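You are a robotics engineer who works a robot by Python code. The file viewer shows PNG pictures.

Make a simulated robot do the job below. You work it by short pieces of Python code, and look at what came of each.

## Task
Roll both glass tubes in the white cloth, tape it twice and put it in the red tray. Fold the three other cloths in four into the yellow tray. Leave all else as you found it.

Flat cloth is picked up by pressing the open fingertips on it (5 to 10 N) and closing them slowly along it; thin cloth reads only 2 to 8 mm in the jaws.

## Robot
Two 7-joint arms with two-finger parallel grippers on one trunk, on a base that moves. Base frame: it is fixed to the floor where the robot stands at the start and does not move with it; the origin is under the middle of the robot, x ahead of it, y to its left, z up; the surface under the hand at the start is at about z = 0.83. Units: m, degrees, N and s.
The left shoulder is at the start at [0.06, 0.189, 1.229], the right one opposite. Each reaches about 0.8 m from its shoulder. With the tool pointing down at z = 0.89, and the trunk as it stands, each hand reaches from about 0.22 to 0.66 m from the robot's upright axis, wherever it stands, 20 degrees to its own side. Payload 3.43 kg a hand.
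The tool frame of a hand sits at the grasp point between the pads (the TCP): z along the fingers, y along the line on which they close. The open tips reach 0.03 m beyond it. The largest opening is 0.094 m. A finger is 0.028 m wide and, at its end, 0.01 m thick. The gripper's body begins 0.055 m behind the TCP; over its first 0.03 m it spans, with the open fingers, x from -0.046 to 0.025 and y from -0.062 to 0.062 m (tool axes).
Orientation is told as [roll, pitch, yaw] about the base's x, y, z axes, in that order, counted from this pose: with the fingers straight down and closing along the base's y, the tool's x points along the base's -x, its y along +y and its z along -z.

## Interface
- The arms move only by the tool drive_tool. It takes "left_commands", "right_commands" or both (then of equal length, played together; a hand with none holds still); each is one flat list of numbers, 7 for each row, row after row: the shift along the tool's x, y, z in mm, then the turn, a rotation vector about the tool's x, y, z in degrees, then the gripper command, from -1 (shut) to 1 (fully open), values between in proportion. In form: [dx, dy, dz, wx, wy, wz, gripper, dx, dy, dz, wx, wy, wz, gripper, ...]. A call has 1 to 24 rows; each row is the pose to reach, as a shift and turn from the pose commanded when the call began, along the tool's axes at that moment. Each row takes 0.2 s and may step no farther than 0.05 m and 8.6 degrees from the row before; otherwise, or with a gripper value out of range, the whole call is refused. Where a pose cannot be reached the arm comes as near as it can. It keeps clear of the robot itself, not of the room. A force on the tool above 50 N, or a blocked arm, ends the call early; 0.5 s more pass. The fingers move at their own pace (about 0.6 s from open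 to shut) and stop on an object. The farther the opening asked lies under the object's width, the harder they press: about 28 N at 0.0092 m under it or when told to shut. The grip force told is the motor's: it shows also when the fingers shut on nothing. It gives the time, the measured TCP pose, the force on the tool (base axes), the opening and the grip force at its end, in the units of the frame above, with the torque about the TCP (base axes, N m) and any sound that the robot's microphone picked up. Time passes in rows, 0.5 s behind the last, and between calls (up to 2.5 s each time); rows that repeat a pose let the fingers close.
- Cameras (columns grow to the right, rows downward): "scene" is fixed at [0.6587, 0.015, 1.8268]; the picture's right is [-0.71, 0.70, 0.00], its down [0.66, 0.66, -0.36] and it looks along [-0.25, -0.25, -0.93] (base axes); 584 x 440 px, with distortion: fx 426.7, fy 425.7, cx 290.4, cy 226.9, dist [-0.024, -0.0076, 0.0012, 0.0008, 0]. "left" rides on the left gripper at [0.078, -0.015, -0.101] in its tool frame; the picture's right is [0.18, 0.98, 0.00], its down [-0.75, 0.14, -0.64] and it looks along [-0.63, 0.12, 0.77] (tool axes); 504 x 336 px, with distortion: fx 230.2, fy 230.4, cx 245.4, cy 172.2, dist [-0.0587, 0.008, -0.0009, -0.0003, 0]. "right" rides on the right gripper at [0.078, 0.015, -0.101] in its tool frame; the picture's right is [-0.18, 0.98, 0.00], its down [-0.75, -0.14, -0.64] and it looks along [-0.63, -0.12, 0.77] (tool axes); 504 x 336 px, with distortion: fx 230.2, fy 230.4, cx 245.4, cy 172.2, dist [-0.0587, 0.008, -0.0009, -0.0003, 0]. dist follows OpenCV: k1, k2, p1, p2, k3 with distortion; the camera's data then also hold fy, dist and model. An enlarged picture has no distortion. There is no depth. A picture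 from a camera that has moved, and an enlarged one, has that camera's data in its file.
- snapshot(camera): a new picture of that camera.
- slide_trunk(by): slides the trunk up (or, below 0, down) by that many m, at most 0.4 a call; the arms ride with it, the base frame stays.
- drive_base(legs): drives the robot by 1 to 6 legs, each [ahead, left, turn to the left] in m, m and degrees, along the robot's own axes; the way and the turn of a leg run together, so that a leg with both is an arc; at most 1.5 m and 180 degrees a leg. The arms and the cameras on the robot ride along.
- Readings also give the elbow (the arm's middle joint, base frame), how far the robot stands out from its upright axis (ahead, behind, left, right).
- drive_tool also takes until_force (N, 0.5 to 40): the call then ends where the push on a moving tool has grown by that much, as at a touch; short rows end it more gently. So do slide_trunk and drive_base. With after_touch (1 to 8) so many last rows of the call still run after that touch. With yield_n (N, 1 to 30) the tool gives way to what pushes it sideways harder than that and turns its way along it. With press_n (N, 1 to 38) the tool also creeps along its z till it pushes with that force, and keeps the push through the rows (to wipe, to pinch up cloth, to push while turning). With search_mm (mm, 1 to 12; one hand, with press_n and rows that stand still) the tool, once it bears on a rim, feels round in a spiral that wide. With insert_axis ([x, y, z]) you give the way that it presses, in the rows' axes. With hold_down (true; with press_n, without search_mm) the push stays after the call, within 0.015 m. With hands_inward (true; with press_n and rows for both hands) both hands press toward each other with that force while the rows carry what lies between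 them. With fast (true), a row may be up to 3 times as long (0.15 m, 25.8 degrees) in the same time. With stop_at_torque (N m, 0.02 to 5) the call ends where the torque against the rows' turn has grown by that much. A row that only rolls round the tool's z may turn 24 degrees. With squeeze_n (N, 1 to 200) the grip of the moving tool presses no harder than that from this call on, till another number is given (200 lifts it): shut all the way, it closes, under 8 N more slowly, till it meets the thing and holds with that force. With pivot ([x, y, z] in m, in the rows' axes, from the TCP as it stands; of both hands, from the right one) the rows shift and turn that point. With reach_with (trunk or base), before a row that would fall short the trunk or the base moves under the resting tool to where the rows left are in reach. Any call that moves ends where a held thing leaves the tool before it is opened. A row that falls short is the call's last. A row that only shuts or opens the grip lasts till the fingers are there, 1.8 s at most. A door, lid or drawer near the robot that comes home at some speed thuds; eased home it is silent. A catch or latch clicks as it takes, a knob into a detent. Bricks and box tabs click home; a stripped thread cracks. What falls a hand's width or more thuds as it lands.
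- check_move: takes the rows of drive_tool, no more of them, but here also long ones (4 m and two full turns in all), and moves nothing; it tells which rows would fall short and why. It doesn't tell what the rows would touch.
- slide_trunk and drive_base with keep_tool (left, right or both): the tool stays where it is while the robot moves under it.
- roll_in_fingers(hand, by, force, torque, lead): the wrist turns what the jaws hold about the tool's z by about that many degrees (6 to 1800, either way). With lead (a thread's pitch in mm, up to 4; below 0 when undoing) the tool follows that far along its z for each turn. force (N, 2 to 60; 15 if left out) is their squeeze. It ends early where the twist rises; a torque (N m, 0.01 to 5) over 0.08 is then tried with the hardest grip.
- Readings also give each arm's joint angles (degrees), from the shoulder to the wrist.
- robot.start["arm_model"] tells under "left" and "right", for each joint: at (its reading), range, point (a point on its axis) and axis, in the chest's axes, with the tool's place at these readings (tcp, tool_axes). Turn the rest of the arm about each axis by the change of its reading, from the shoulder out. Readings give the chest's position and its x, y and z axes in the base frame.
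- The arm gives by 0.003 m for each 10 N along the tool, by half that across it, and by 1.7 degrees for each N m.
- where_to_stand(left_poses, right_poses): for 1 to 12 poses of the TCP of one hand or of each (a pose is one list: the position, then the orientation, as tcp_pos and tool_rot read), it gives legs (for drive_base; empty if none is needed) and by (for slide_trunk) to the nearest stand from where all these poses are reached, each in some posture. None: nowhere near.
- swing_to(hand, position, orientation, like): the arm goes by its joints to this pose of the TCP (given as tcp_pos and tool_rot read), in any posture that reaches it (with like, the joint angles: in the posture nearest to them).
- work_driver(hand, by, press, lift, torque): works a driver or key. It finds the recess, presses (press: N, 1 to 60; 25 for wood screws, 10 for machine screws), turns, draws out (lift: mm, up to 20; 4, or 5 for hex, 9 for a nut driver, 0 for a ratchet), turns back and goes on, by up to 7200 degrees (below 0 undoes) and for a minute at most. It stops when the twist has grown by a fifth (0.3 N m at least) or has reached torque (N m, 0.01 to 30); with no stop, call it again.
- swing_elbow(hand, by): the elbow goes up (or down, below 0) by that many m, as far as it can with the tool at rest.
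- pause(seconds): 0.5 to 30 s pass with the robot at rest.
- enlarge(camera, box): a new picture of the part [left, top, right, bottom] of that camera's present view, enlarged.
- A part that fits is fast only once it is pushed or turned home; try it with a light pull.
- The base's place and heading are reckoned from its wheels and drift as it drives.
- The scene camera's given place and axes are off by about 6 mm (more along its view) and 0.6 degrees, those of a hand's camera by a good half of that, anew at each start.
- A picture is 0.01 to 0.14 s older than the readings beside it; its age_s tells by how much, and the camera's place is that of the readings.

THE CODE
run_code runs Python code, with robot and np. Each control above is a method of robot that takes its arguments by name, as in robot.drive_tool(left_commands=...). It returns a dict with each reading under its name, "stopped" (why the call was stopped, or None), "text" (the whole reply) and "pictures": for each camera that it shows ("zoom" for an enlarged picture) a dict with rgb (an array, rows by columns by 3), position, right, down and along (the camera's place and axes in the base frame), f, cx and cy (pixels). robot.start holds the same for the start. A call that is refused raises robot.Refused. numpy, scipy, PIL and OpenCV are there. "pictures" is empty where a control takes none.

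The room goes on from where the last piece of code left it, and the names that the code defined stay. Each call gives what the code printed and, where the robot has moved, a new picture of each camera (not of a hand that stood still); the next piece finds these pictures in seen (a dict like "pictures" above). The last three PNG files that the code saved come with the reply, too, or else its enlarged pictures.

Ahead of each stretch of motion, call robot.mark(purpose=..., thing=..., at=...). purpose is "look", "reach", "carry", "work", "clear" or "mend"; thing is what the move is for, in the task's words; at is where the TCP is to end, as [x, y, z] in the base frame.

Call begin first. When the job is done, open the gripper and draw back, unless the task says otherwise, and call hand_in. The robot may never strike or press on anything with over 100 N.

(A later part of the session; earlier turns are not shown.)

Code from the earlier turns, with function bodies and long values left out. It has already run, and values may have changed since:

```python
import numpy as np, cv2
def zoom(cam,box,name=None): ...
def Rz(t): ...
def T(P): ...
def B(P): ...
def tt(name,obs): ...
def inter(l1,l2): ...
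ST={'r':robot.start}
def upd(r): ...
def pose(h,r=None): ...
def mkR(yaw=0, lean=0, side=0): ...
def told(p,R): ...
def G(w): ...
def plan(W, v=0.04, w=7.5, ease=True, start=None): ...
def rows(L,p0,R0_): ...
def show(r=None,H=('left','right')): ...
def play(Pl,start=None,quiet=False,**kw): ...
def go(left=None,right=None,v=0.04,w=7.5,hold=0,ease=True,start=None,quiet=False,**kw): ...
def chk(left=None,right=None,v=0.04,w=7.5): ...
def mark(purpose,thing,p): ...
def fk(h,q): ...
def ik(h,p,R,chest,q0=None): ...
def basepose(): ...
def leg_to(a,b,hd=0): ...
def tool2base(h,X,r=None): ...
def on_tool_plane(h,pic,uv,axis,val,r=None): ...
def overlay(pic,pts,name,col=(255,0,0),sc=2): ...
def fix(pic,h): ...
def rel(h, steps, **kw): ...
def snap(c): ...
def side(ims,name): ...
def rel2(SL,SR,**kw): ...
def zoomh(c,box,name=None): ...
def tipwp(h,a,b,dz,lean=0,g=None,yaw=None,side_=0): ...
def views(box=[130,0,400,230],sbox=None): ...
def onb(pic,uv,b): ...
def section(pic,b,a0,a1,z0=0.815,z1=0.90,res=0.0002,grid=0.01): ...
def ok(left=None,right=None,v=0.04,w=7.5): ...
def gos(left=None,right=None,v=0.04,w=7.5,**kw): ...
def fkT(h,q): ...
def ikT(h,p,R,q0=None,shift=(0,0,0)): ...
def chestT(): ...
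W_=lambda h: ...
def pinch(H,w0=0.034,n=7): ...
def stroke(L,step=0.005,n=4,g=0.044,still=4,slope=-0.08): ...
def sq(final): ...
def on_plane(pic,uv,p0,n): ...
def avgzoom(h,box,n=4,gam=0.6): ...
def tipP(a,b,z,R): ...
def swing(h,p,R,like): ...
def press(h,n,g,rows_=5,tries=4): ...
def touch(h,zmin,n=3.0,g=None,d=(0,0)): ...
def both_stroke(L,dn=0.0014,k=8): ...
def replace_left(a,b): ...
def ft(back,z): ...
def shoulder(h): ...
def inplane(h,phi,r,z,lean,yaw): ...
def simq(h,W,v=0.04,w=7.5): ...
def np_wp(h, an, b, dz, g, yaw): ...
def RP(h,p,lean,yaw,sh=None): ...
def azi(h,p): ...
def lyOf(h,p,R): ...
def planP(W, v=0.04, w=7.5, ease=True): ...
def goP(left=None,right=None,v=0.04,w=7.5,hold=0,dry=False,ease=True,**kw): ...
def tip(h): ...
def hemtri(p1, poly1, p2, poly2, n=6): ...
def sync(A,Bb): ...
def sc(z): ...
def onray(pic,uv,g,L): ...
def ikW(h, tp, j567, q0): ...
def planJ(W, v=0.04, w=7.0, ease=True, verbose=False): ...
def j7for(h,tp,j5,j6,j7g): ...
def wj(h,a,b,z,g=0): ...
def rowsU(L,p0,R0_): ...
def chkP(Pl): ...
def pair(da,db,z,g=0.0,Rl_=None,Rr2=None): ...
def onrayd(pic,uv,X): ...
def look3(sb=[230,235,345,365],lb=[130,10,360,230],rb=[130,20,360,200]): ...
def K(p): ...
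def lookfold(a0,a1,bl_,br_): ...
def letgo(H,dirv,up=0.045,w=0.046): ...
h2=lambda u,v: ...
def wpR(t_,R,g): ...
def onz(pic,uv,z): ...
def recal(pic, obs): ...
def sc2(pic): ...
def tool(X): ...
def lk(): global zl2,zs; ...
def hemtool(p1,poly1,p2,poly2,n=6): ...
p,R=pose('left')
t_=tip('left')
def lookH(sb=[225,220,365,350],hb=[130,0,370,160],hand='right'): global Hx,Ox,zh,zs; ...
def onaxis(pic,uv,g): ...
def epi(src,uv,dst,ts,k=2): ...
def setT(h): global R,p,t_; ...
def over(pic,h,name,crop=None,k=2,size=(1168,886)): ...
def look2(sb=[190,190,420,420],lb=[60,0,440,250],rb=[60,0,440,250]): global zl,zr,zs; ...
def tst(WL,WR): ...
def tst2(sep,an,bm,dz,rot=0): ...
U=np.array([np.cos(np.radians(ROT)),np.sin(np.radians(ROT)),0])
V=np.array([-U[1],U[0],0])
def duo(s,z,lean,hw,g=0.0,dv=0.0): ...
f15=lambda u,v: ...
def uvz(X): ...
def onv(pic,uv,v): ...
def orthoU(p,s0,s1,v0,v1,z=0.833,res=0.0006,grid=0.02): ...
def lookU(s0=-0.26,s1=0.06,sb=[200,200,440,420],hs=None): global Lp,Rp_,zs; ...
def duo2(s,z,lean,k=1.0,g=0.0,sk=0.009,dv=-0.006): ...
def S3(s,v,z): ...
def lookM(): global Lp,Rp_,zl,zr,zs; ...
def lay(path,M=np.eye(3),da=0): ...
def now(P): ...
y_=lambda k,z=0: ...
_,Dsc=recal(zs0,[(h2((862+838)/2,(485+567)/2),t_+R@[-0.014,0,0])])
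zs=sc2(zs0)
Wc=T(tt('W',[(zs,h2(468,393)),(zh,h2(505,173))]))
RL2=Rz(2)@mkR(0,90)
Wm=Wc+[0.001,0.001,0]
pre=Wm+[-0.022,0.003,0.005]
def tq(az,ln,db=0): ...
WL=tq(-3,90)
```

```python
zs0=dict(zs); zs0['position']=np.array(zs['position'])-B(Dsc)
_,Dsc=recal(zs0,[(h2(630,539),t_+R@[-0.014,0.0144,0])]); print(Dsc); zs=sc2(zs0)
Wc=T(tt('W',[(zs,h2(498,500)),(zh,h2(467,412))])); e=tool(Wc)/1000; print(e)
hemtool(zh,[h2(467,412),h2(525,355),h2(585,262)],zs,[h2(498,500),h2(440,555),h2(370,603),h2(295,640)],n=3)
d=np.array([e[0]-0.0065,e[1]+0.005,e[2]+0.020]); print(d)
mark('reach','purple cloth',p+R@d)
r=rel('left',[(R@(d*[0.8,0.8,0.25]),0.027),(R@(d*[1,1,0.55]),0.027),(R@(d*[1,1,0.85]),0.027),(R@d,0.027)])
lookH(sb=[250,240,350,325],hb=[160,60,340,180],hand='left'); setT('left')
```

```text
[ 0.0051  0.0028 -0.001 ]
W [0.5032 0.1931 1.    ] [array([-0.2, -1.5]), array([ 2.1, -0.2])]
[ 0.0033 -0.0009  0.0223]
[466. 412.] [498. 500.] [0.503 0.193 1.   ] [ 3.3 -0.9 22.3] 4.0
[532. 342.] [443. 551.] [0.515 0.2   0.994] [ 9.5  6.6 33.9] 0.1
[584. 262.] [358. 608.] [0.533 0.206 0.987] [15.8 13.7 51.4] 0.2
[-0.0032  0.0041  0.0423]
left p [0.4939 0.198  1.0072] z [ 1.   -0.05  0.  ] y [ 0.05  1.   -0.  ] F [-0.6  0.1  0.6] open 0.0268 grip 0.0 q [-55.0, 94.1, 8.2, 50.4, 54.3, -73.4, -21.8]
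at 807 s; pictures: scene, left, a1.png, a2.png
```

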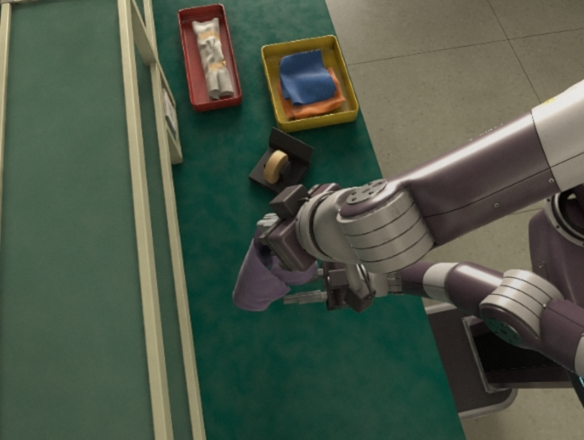

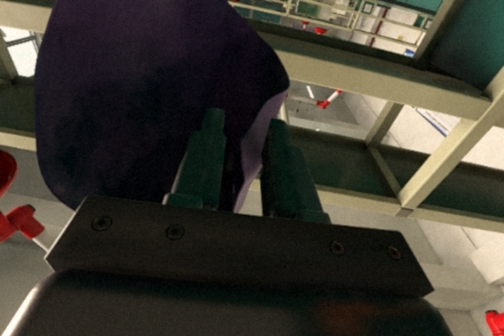

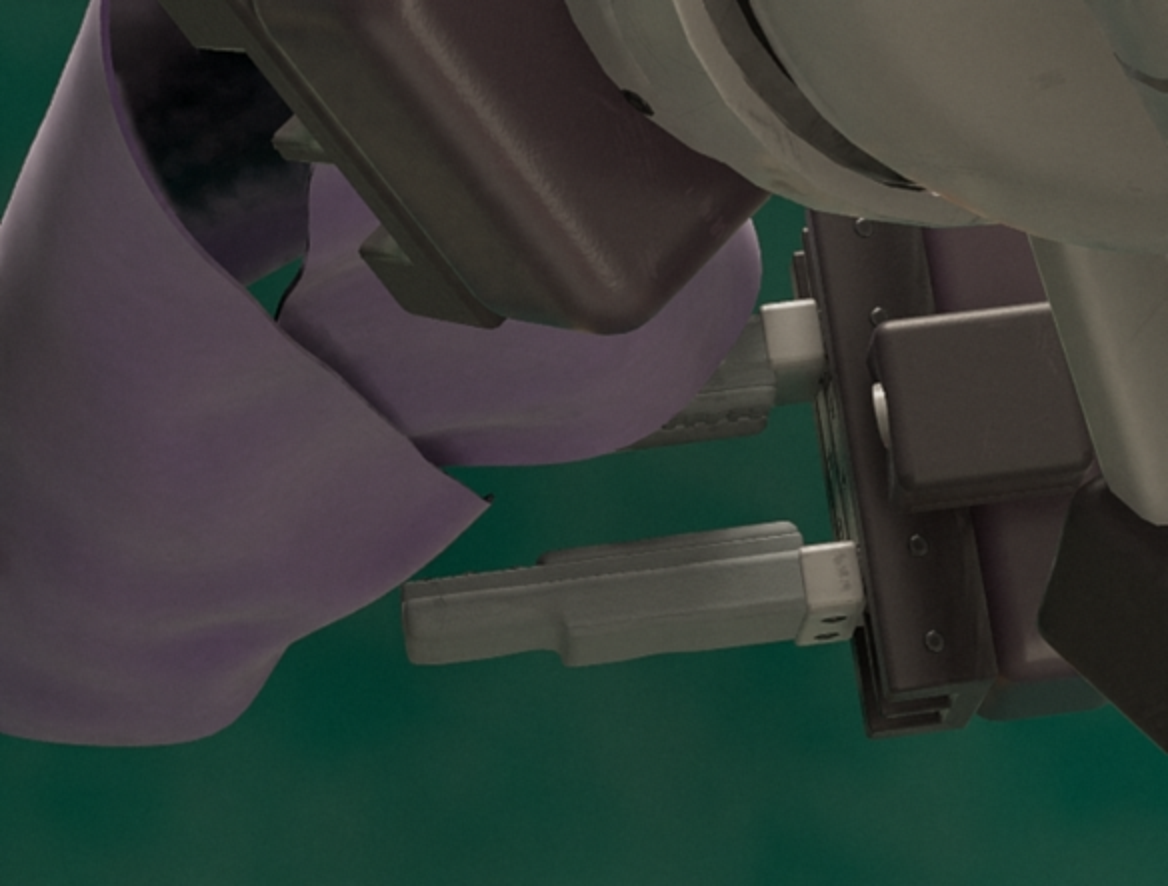

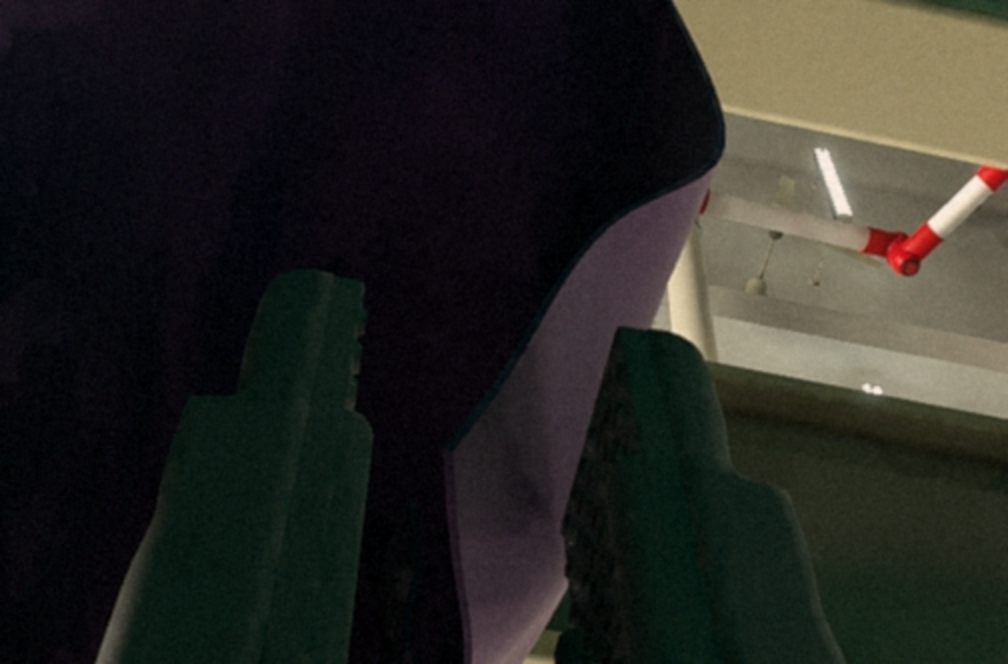

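```python
mark('reach','purple cloth',p)
y_=lambda k,z=0:R@np.array([0,k,z])
r=rel('left',[(y_(0.001,0.001),0.013),(y_(0.002,0.002),0.003),(y_(0.002,0.002),0.0),(y_(0.002,0.002),0.0)])
assert r['left_opening']>0.001
CEN=np.array([0.52,0.33,0])
F=duo(-0.10,1.135,10,0.14)
WL=[(np.array([0.50,0.29,1.045]),75,-25,0),(np.array([0.45,0.39,1.11]),42,-50,0),F[0]]
WR=[(np.array([0.52,0.17,1.26]),32,-20,0),(np.array([0.50,0.165,1.19]),22,50,0),F[1]]
Pl=goP(left=WL,right=WR,v=0.03,w=7.5,dry=True)
dd=[np.linalg.norm((a[0]+a[1][:,2]*0.03)-(b[0]+b[1][:,2]*0.03)) for a,b in zip(Pl['left'],Pl['right'])]; print(np.round(dd,3))
```

```text
left p [0.4962 0.1999 1.0065] z [ 1.   -0.05  0.  ] y [0.05 1.   0.  ] F [-0.7  0.3  0.7] open 0.002 grip 27.9 q [-54.6, 94.3, 8.2, 50.2, 53.9, -73.4, -21.7]
24 rows: every row is in reach
[0.284 0.272 0.263 0.255 0.249 0.244 0.239 0.236 0.235 0.234 0.235 0.236 0.238 0.24  0.243 0.246 0.25  0.255 0.259 0.264 0.269 0.274 0.278 0.28 ]
at 808 s; pictures: scene, left
```

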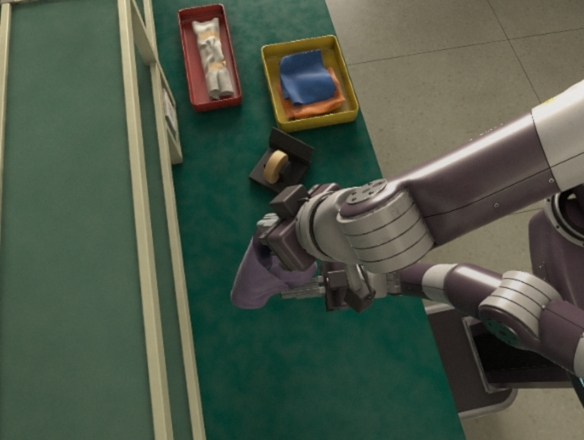

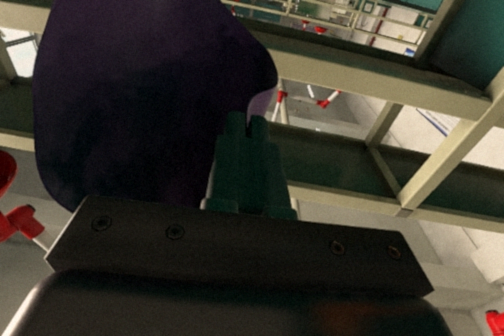

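```python
mark('work','purple cloth',F[0][0])
r=play(Pl); robot.pause(seconds=1.0)
look2(sb=[220,220,440,440]); print(np.linalg.norm(tip('left')-tip('right')))
```

```text
left p [0.3758 0.4348 1.1691] z [ 0.16 -0.07 -0.98] y [0.94 0.32 0.13] F [-0.1  0.2  0.1] open 0.002 grip 28.4 q [-23.5, 22.1, 8.7, 115.5, -0.3, 23.6, -48.8]
right p [0.4631 0.167  1.1601] z [ 0.18 -0.02 -0.98] y [-0.94 -0.31 -0.16] F [-0.7  0.   0.2] open 0.0013 grip 23.5 q [5.8, 26.2, 16.2, 97.6, -0.3, 29.8, -112.7]
0.2805091908224937
at 814 s; pictures: scene, right, left, a2.png, a1.png
```

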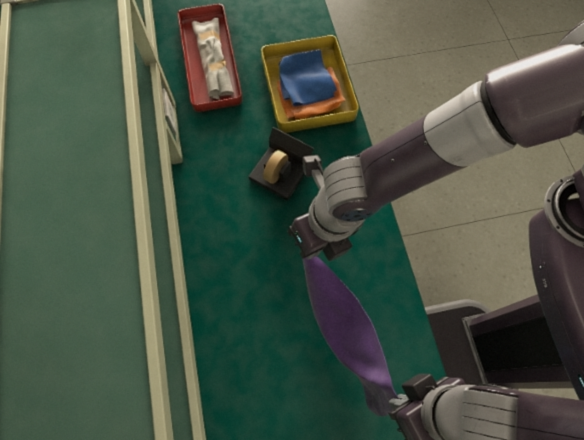

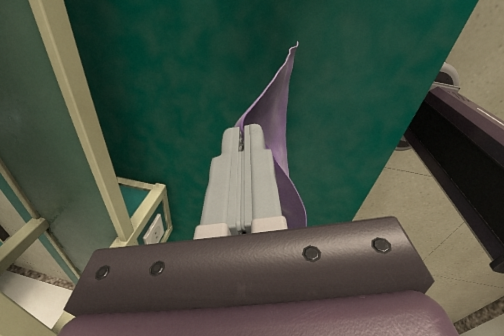

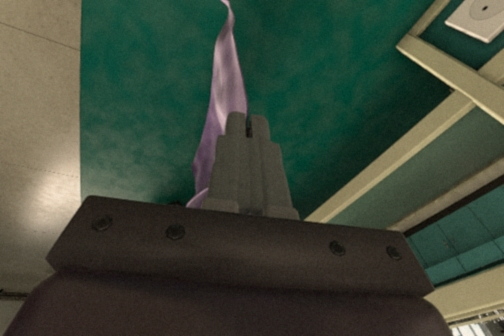

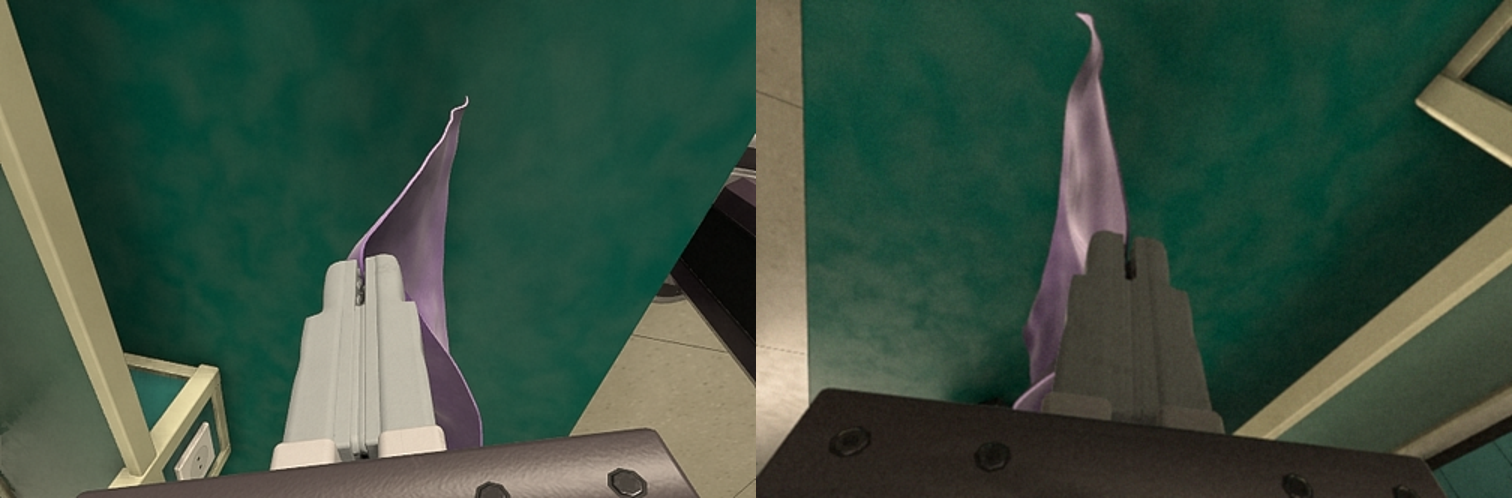

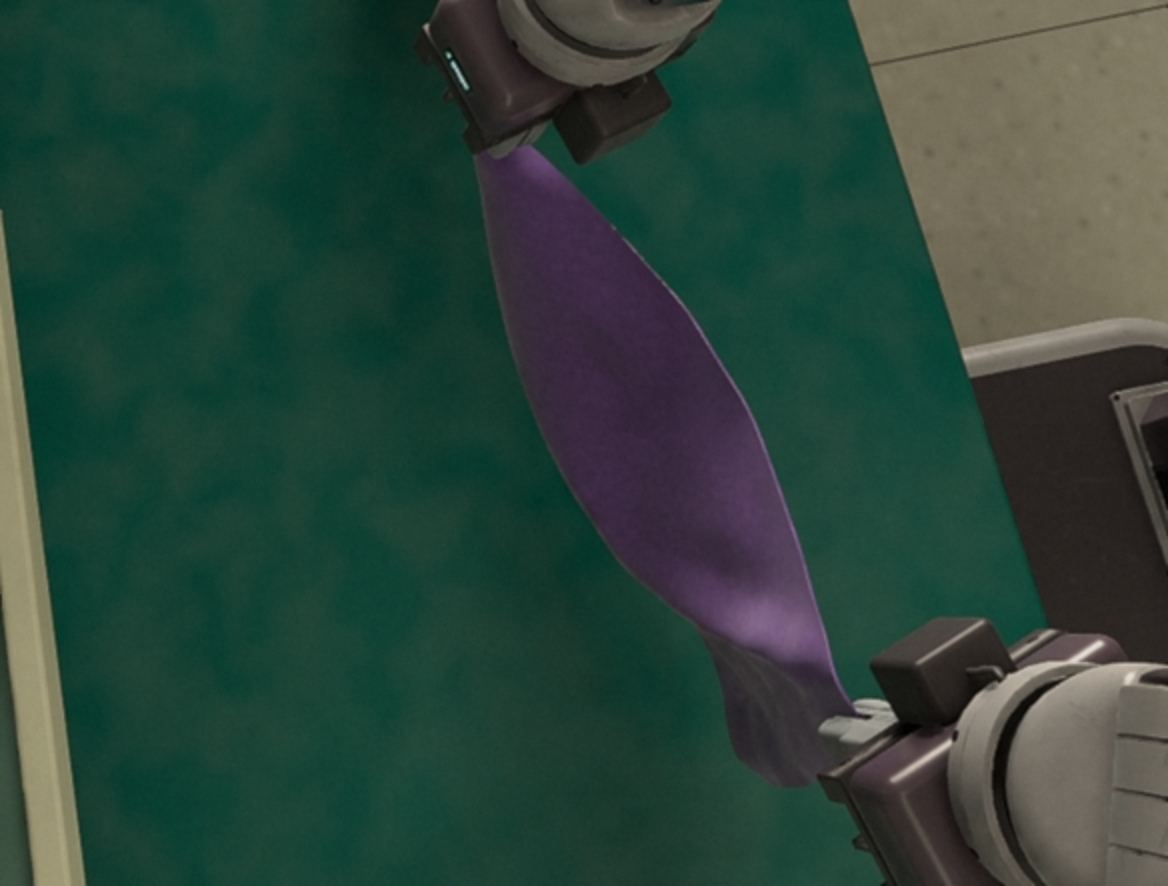

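```python
hw=0.152
W=[duo(-0.215,1.13,6,hw)]
mark('work','purple cloth',W[-1][0][0])
r=goP(left=[w[0] for w in W],right=[w[1] for w in W],v=0.018,w=5)
robot.pause(seconds=1.0)
look2(sb=[270,220,490,440]); print(np.linalg.norm(tip('left')-tip('right')))
```

```text
8 rows: every row is in reach
left p [0.2657 0.4109 1.1633] z [ 0.08 -0.06 -0.99] y [0.95 0.31 0.06] F [-0.2  0.2  0.6] open 0.002 grip 28.0 q [-35.5, 11.9, 12.9, 129.5, 0.8, 19.6, -38.1]
right p [0.36   0.1189 1.1562] z [ 0.1  -0.02 -0.99] y [-0.95 -0.31 -0.09] F [-0.8 -0.   0. ] open 0.0013 grip 23.9 q [15.3, 13.8, 21.3, 114.1, 0.1, 24.9, -122.6]
0.305992770133816
at 818 s; pictures: scene, right, left, a2.png, a1.png
```

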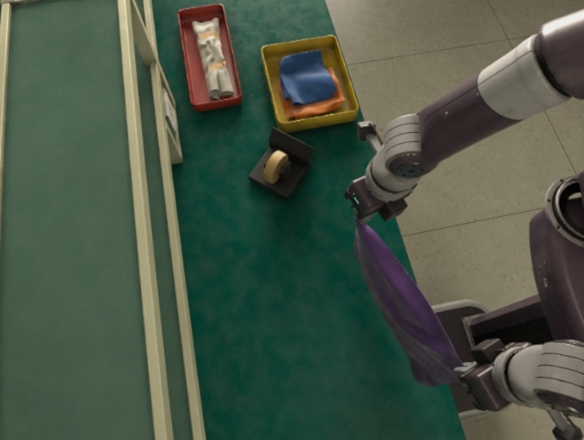

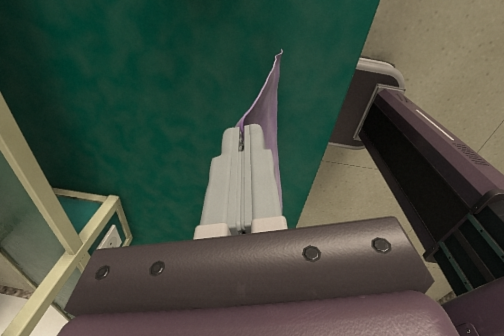

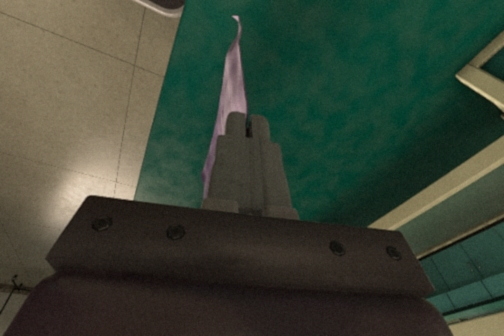

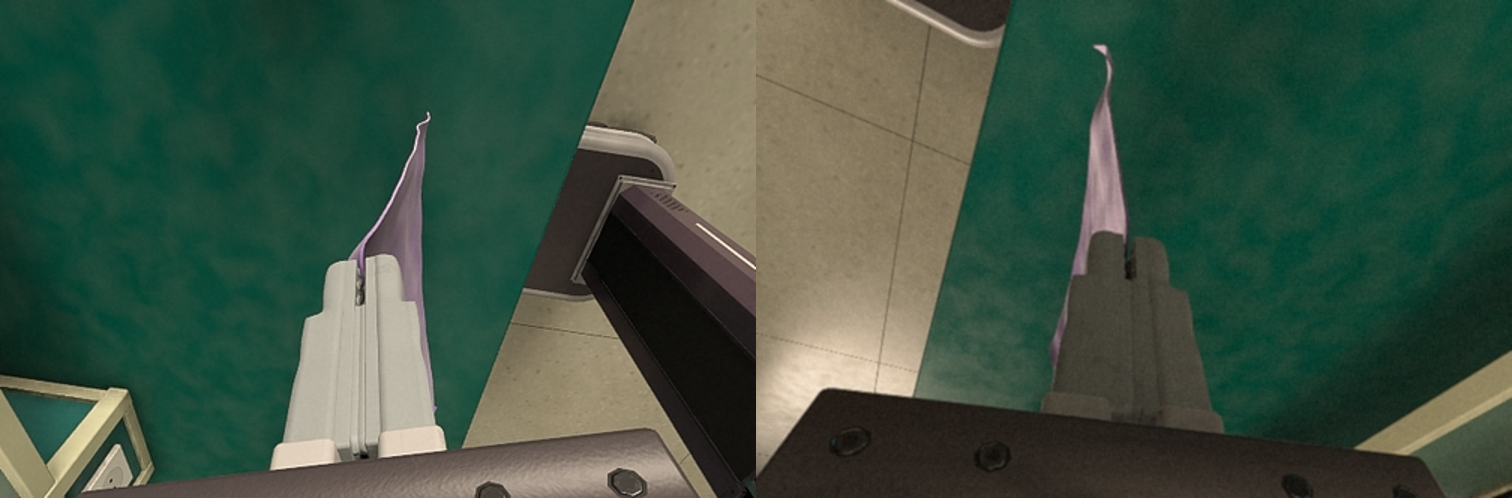

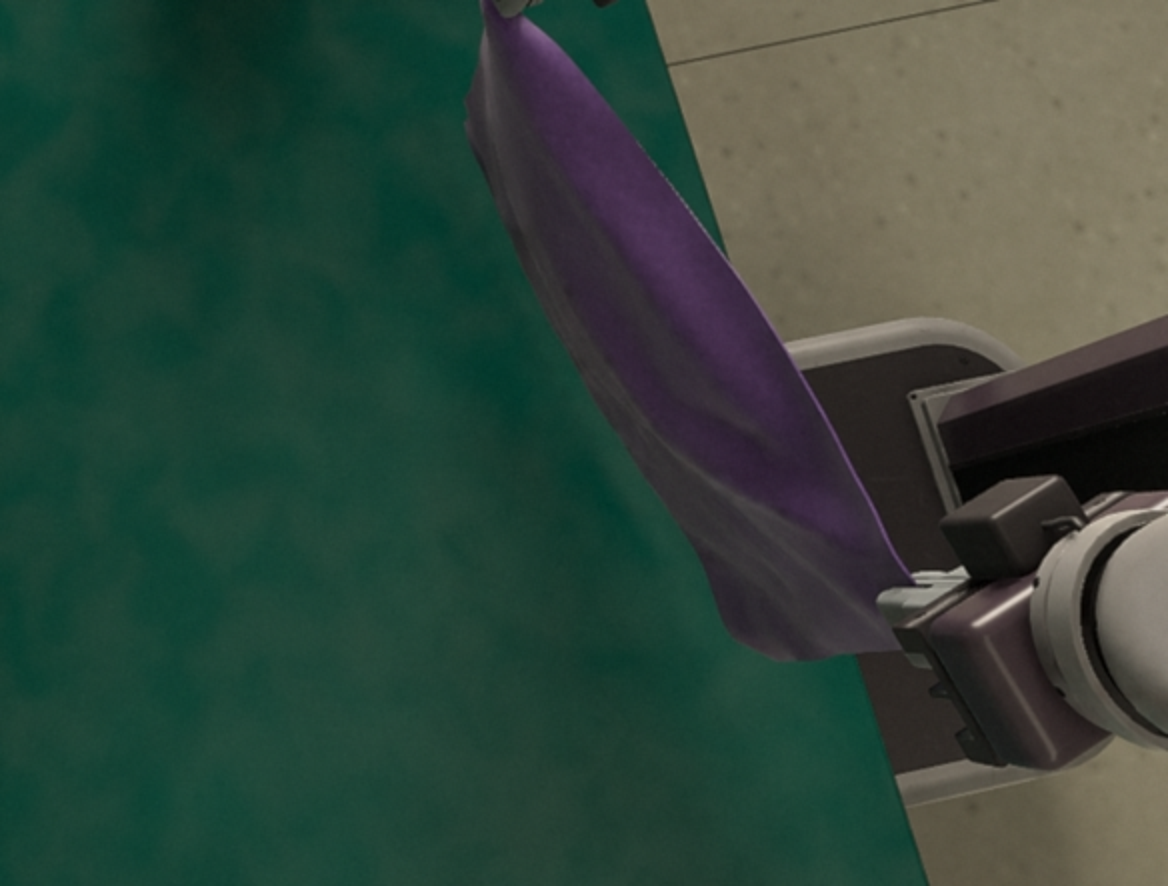

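```python
hw=0.1565
def duo3(s,z,lean,dl=(0,0,0),dr=(0,0,0)):
    a,b=duo(s,z,lean,hw); return (a[0]+U*dl[0]+V*dl[1]+[0,0,dl[2]-0.003],)+a[1:],(b[0]+U*dr[0]+V*dr[1]+[0,0,dr[2]+0.009],)+b[1:]
W=[duo3(-0.21,1.105,5),duo3(-0.192,1.088,5),duo3(-0.158,1.060,5),duo3(-0.092,1.005,5),duo3(-0.028,0.955,6),duo3(0.012,0.928,8)]
mark('work','purple cloth',W[-1][0][0])
r=goP(left=[w[0] for w in W],right=[w[1] for w in W],v=0.018,w=5)
lookU(sb=[200,220,440,440])
```

```text
19 rows: every row is in reach
left p [0.4797 0.4833 0.959 ] z [ 0.14 -0.03 -0.99] y [0.94 0.31 0.12] F [-0.2 -0.   0.5] open 0.002 grip 27.7 q [-13.1, 63.4, 8.6, 85.0, 0.1, 14.7, -59.9]
right p [0.5763 0.1859 0.9632] z [ 0.14 -0.01 -0.99] y [-0.94 -0.31 -0.13] F [-0.7  0.4  0.2] open 0.0013 grip 23.7 q [2.8, 72.9, 9.8, 54.9, -0.3, 34.1, -109.5]
at 823 s; pictures: scene, right, left, a1.png, a2.png
```

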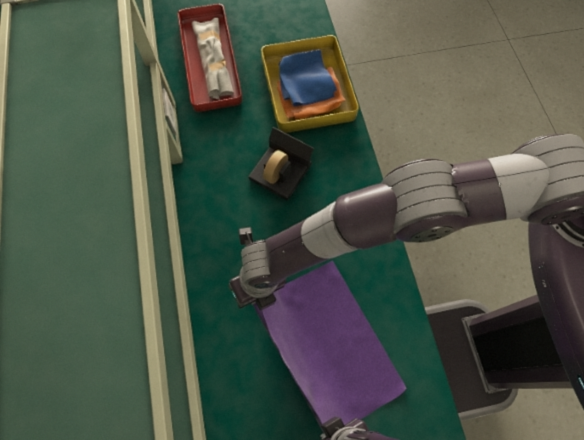

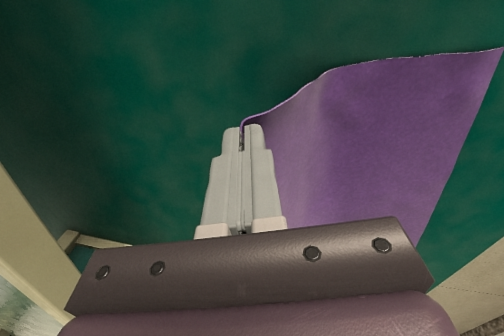

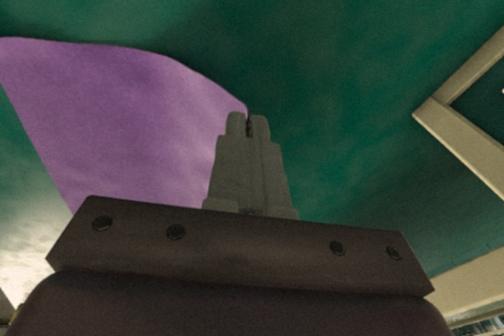

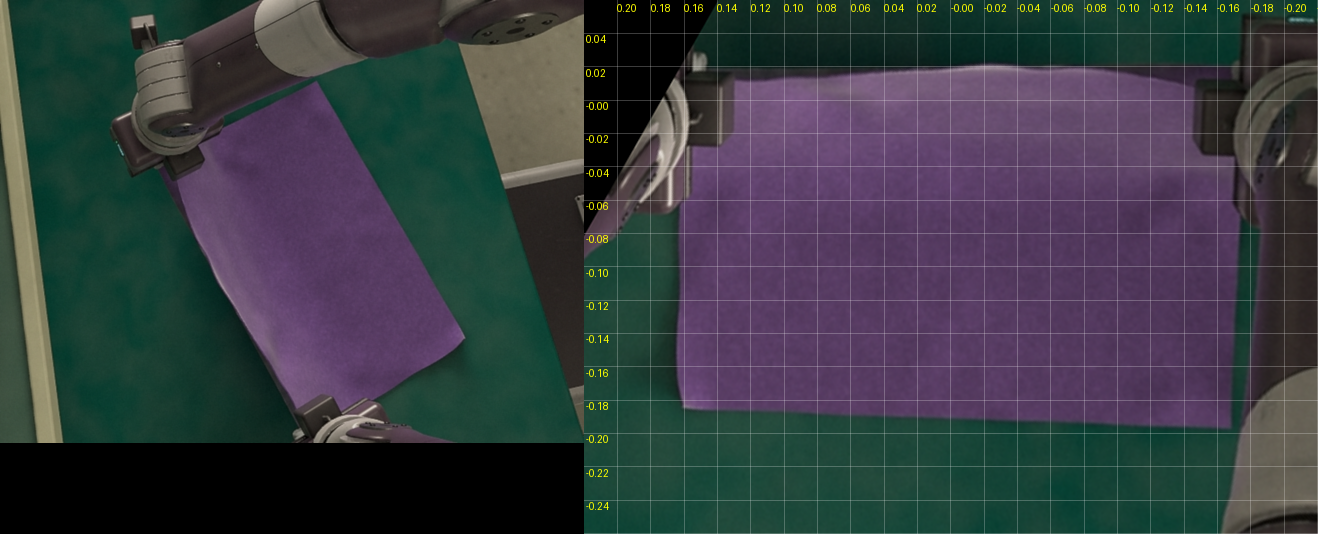

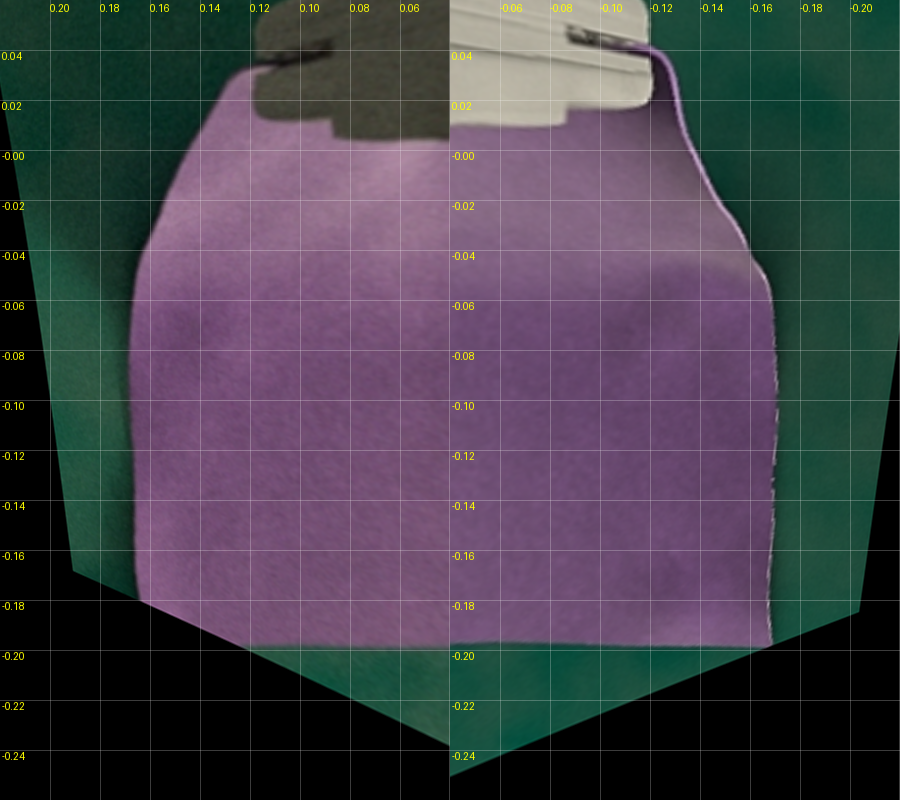

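```python
print(uvz(tip('left')),uvz(tip('right')))
lookU(-0.26,0.06)
```

```text
[0.0127 0.1561 0.9293] [ 0.013  -0.156   0.9335]
at 823 s; pictures: a1.png, a2.png
```

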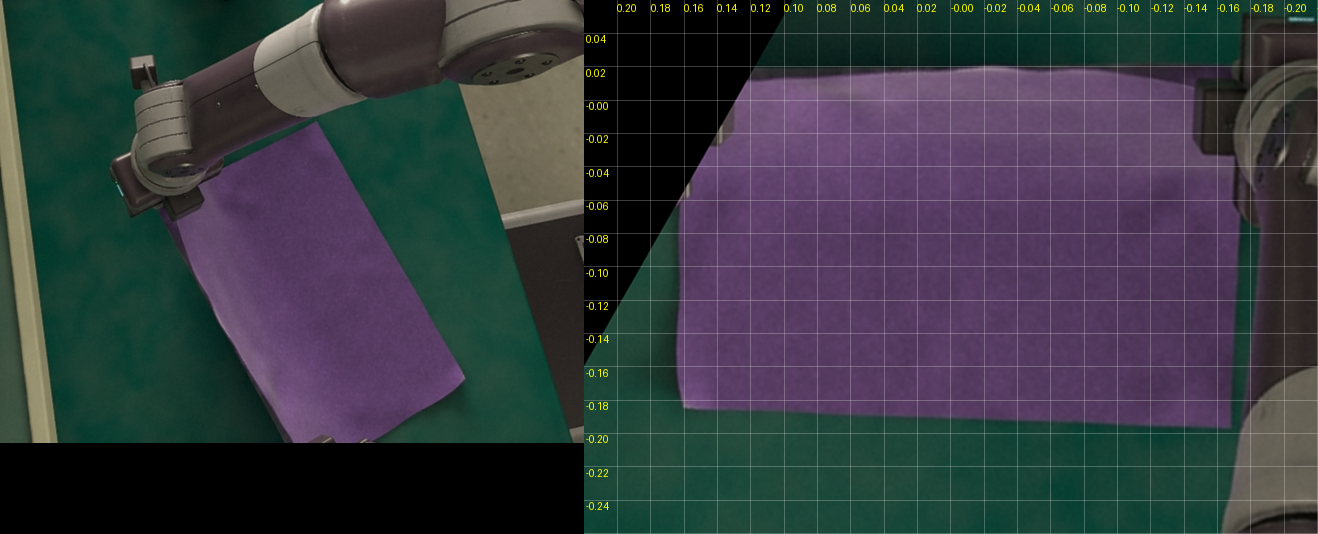

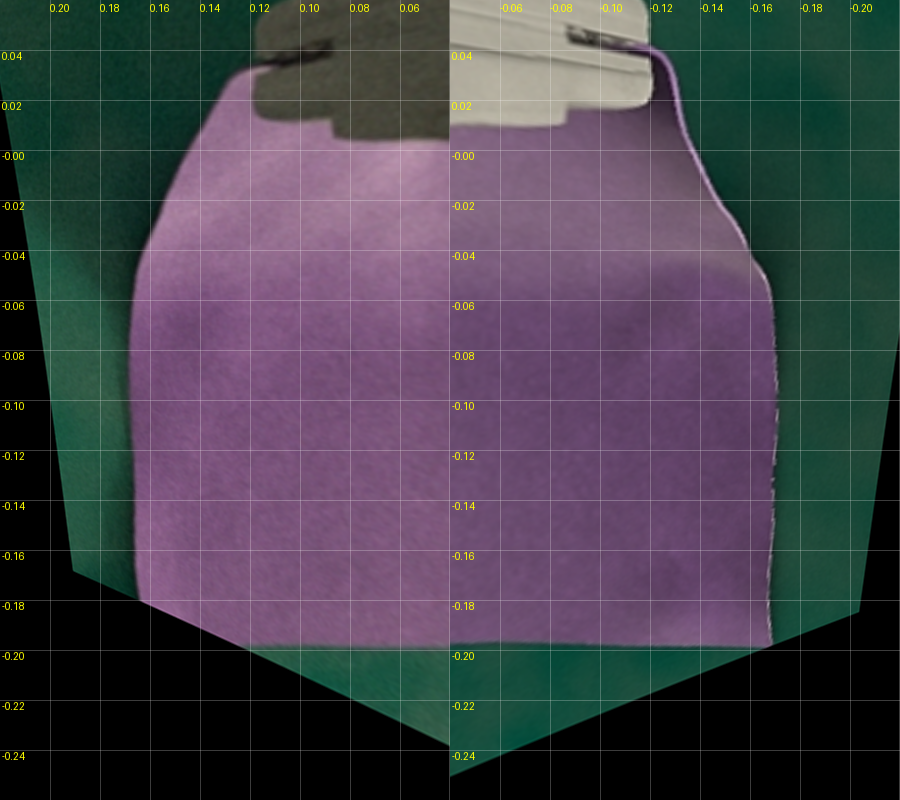

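```python
for h in ('left','right'):
    p,R=pose(h); print(h,R[:,2].round(3),R[:,1].round(3))
path=[(-0.05,0.925,8),(-0.10,0.897,6),(-0.135,0.866,3),(-0.153,0.848,0)]
WL=[];WR=[]
for i,(s,z,l) in enumerate(path):
    f=(i+1)/len(path)
    a,b=duo3(s,z,l,dl=(0,-0.002*f,0),dr=(-0.016*f,-0.001*f,-0.010*f)); WL.append(a);WR.append(b)
print([uvz(w[0]) for w in WL],[uvz(w[0]) for w in WR])
Pl=goP(left=WL,right=WR,v=0.025,dry=True); print(len(Pl['left']))
```

```text
left [ 0.138 -0.03  -0.99 ] [0.943 0.311 0.122]
right [ 0.141 -0.008 -0.99 ] [-0.943 -0.305 -0.132]
[array([-0.05 ,  0.156,  0.926]), array([-0.1   ,  0.1555,  0.898 ]), array([-0.135,  0.155,  0.867]), array([-0.153 ,  0.1545,  0.849 ])] [array([-0.054 , -0.1568,  0.9275]), array([-0.108, -0.157,  0.897]), array([-0.147 , -0.1572,  0.8635]), array([-0.169 , -0.1575,  0.843 ])]
10 rows: every row is in reach
10
at 823 s; pictures: scene
```

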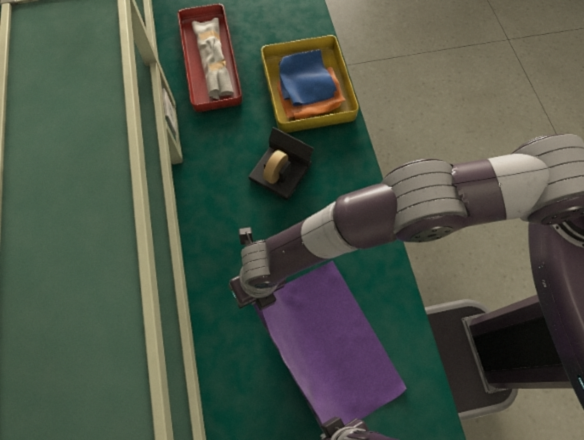

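```python
mark('work','purple cloth (first fold)',S3(-0.16,0,0.878))
r=goP(left=WL,right=WR,v=0.025)
lookU(-0.26,0.02)
```

```text
10 rows: every row is in reach
left p [0.3262 0.4293 0.8792] z [-0. -0. -1.] y [ 0.95  0.31 -0.  ] F [ 0.3 -0.8  0.8] open 0.002 grip 27.9 q [-27.5, 66.2, 18.8, 94.6, -0.2, 0.4, -45.3]
right p [0.408  0.1277 0.8722] z [ 0.  0. -1.] y [-0.95 -0.31 -0.  ] F [-0.7  0.6  0.9] open 0.0013 grip 23.9 q [12.4, 65.4, 27.0, 75.8, 0.6, 11.5, -120.3]
at 826 s; pictures: scene, right, left, a1.png, a2.png
```

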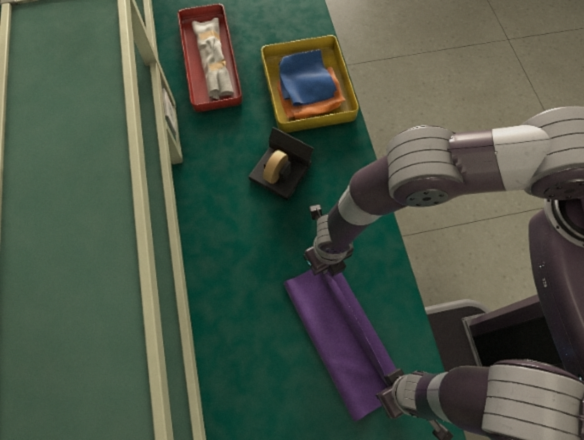

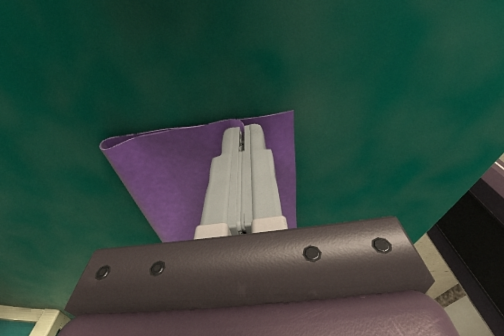

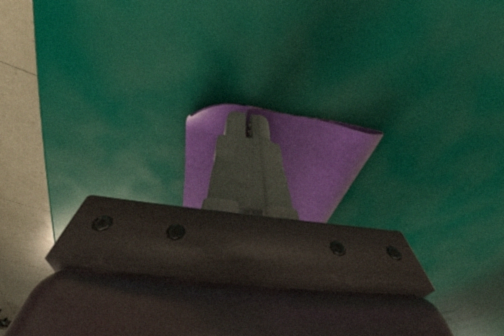

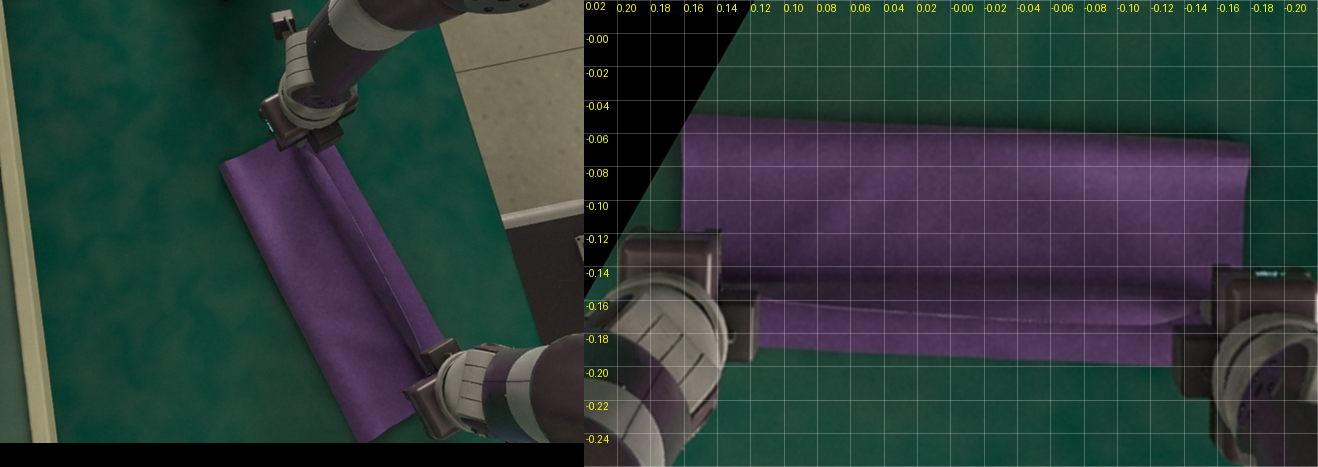

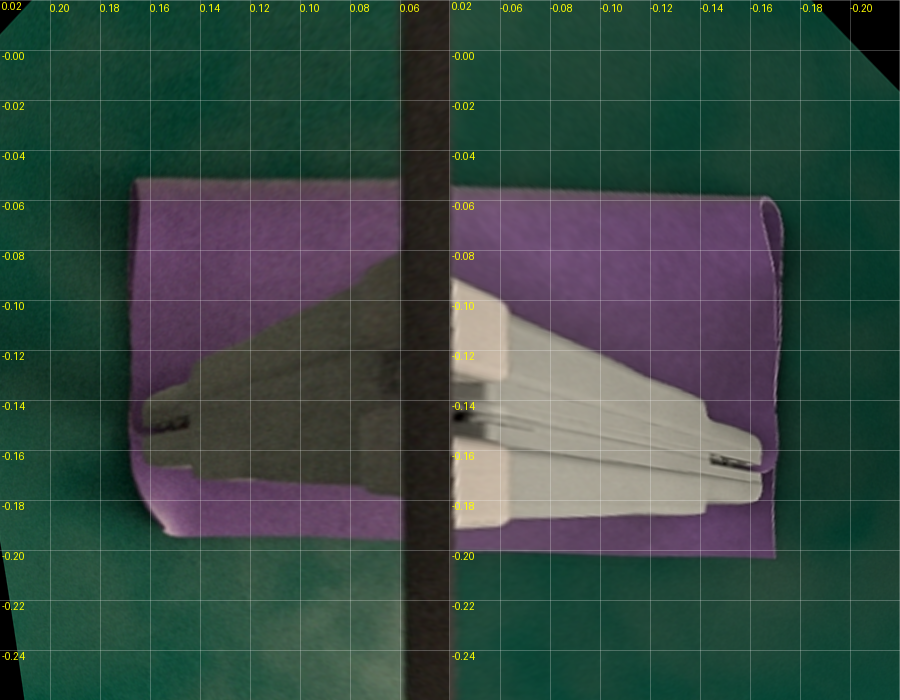

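```python
mark('clear','purple cloth',S3(-0.185,0,0.93))
S_={}; w=0.046; up=0.05
for h in ('left','right'):
    p,R=pose(h); y=R[:,1]*np.sign(R[:,1]@(-U)); o=y*0.005
    S_[h]=[(o,0.0),(o+y*0.008,0.02),(o+y*0.017,w-0.008),(o+y*(w/2-0.001)+[0,0,0.002],w),(o+y*(w/2)+[0,0,0.016],w),(o+y*(w/2-0.004)+[0,0,up],w)]
r=rel2(S_['left'],S_['right'])
lookU(-0.26,0.02)
```

```text
left p [0.3027 0.422  0.9289] z [-0.  0. -1.] y [ 0.95  0.31 -0.  ] F [-0.5  0.2  0.7] open 0.0458 grip 0.2 q [-30.4, 55.7, 20.6, 104.1, 0.5, -0.3, -43.1]
right p [0.3844 0.1198 0.9229] z [ 0.  0. -1.] y [-0.95 -0.31 -0.  ] F [-0.5 -0.2  0. ] open 0.0464 grip 0.0 q [14.3, 53.4, 30.1, 86.6, 1.6, 9.7, -123.3]
at 828 s; pictures: scene, right, left, a1.png, a2.png
```

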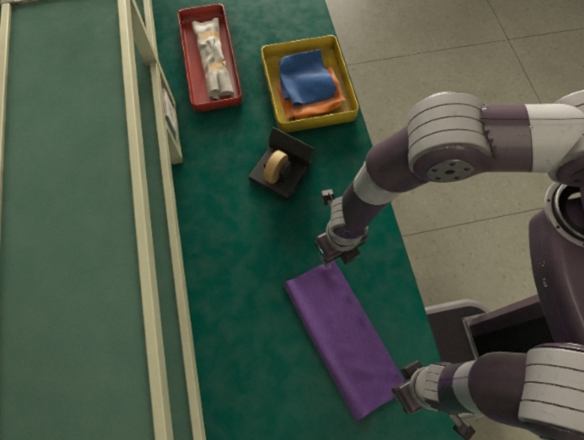

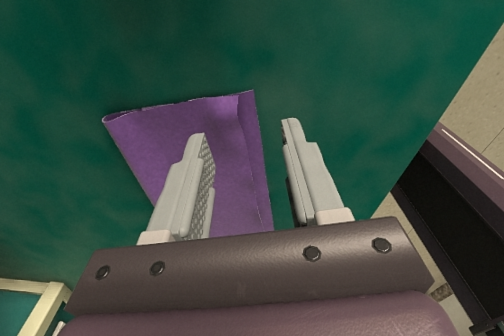

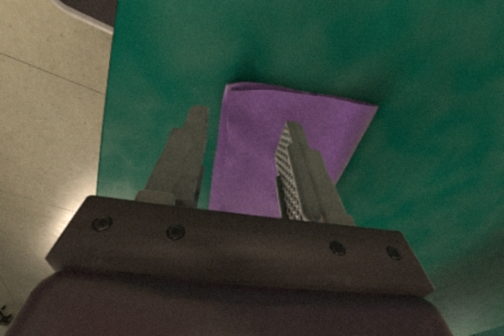

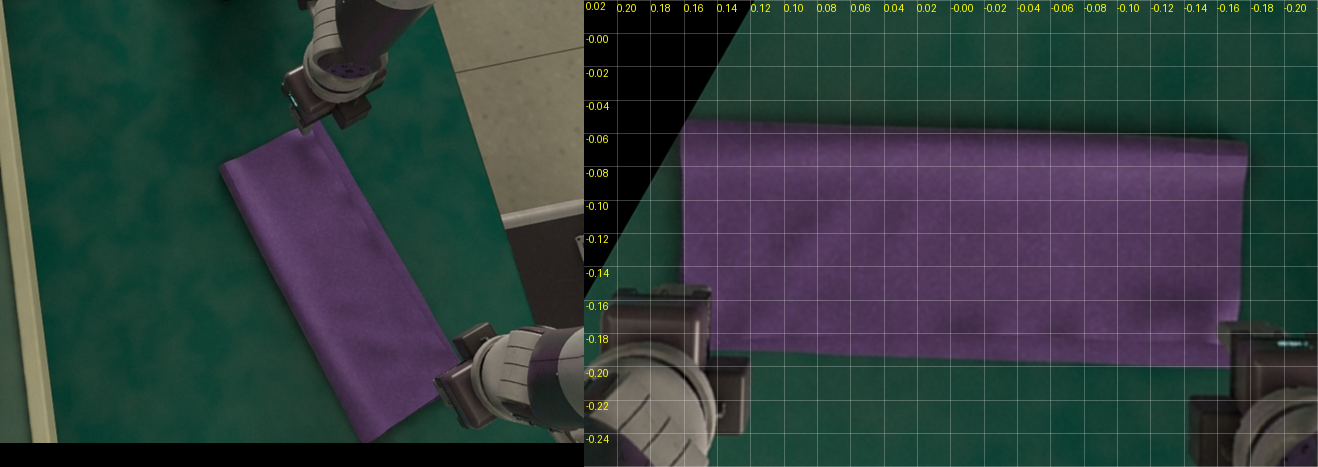

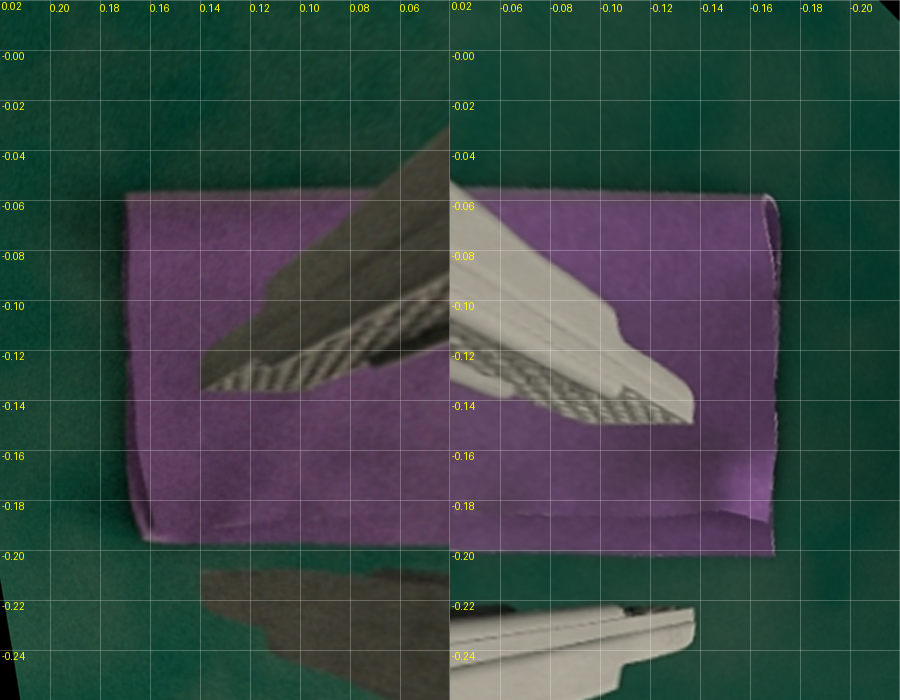

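```python
print(uvz(tip('left')),uvz(tip('right')))
WL=[(S3(-0.115,0.085,0.895),0,-115,0.052),(S3(-0.081,0.0,0.868),0,-162,0.052),(S3(-0.081,0.0,0.85),0,-162,0.052)]
WR=[(S3(-0.215,-0.09,0.895),3,65,0.035),(S3(-0.205,-0.002,0.885),5,23,0.03),(S3(-0.198,-0.002,0.875),5,23,0.03)]
Pl=goP(left=WL,right=WR,dry=True); print(len(Pl['left']))
```

```text
[-0.1783  0.1547  0.8989] [-0.1938 -0.1579  0.8929]
14 rows: every row is in reach
14
at 828 s; pictures: scene
```

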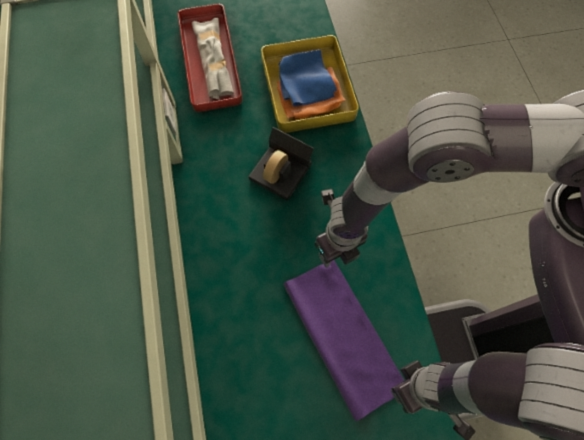

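```python
mark('reach','purple cloth (midline for second fold)',S3(-0.081,0,0.88))
r=goP(left=WL,right=WR)
print(uvz(tip('left')),uvz(tip('right')))
lookM()
```

```text
14 rows: every row is in reach
left p [0.4442 0.3051 0.8799] z [ 0.  0. -1.] y [ 0.31 -0.95 -0.  ] F [-0.2  0.1  0.5] open 0.0517 grip 0.0 q [-34.1, 89.0, 0.2, 54.0, -0.5, 36.8, -128.3]
right p [0.3301 0.2664 0.9043] z [ 0.09  0.02 -1.  ] y [-0.39  0.92 -0.02] F [-0.5 -0.1  0.4] open 0.0295 grip 0.0 q [-10.5, 33.3, 69.2, 72.4, 36.0, -0.2, -47.5]
[-0.0797 -0.0002  0.8499] [-0.1976 -0.0022  0.8744]
at 831 s; pictures: scene, right, left, a1.png, a2.png
```

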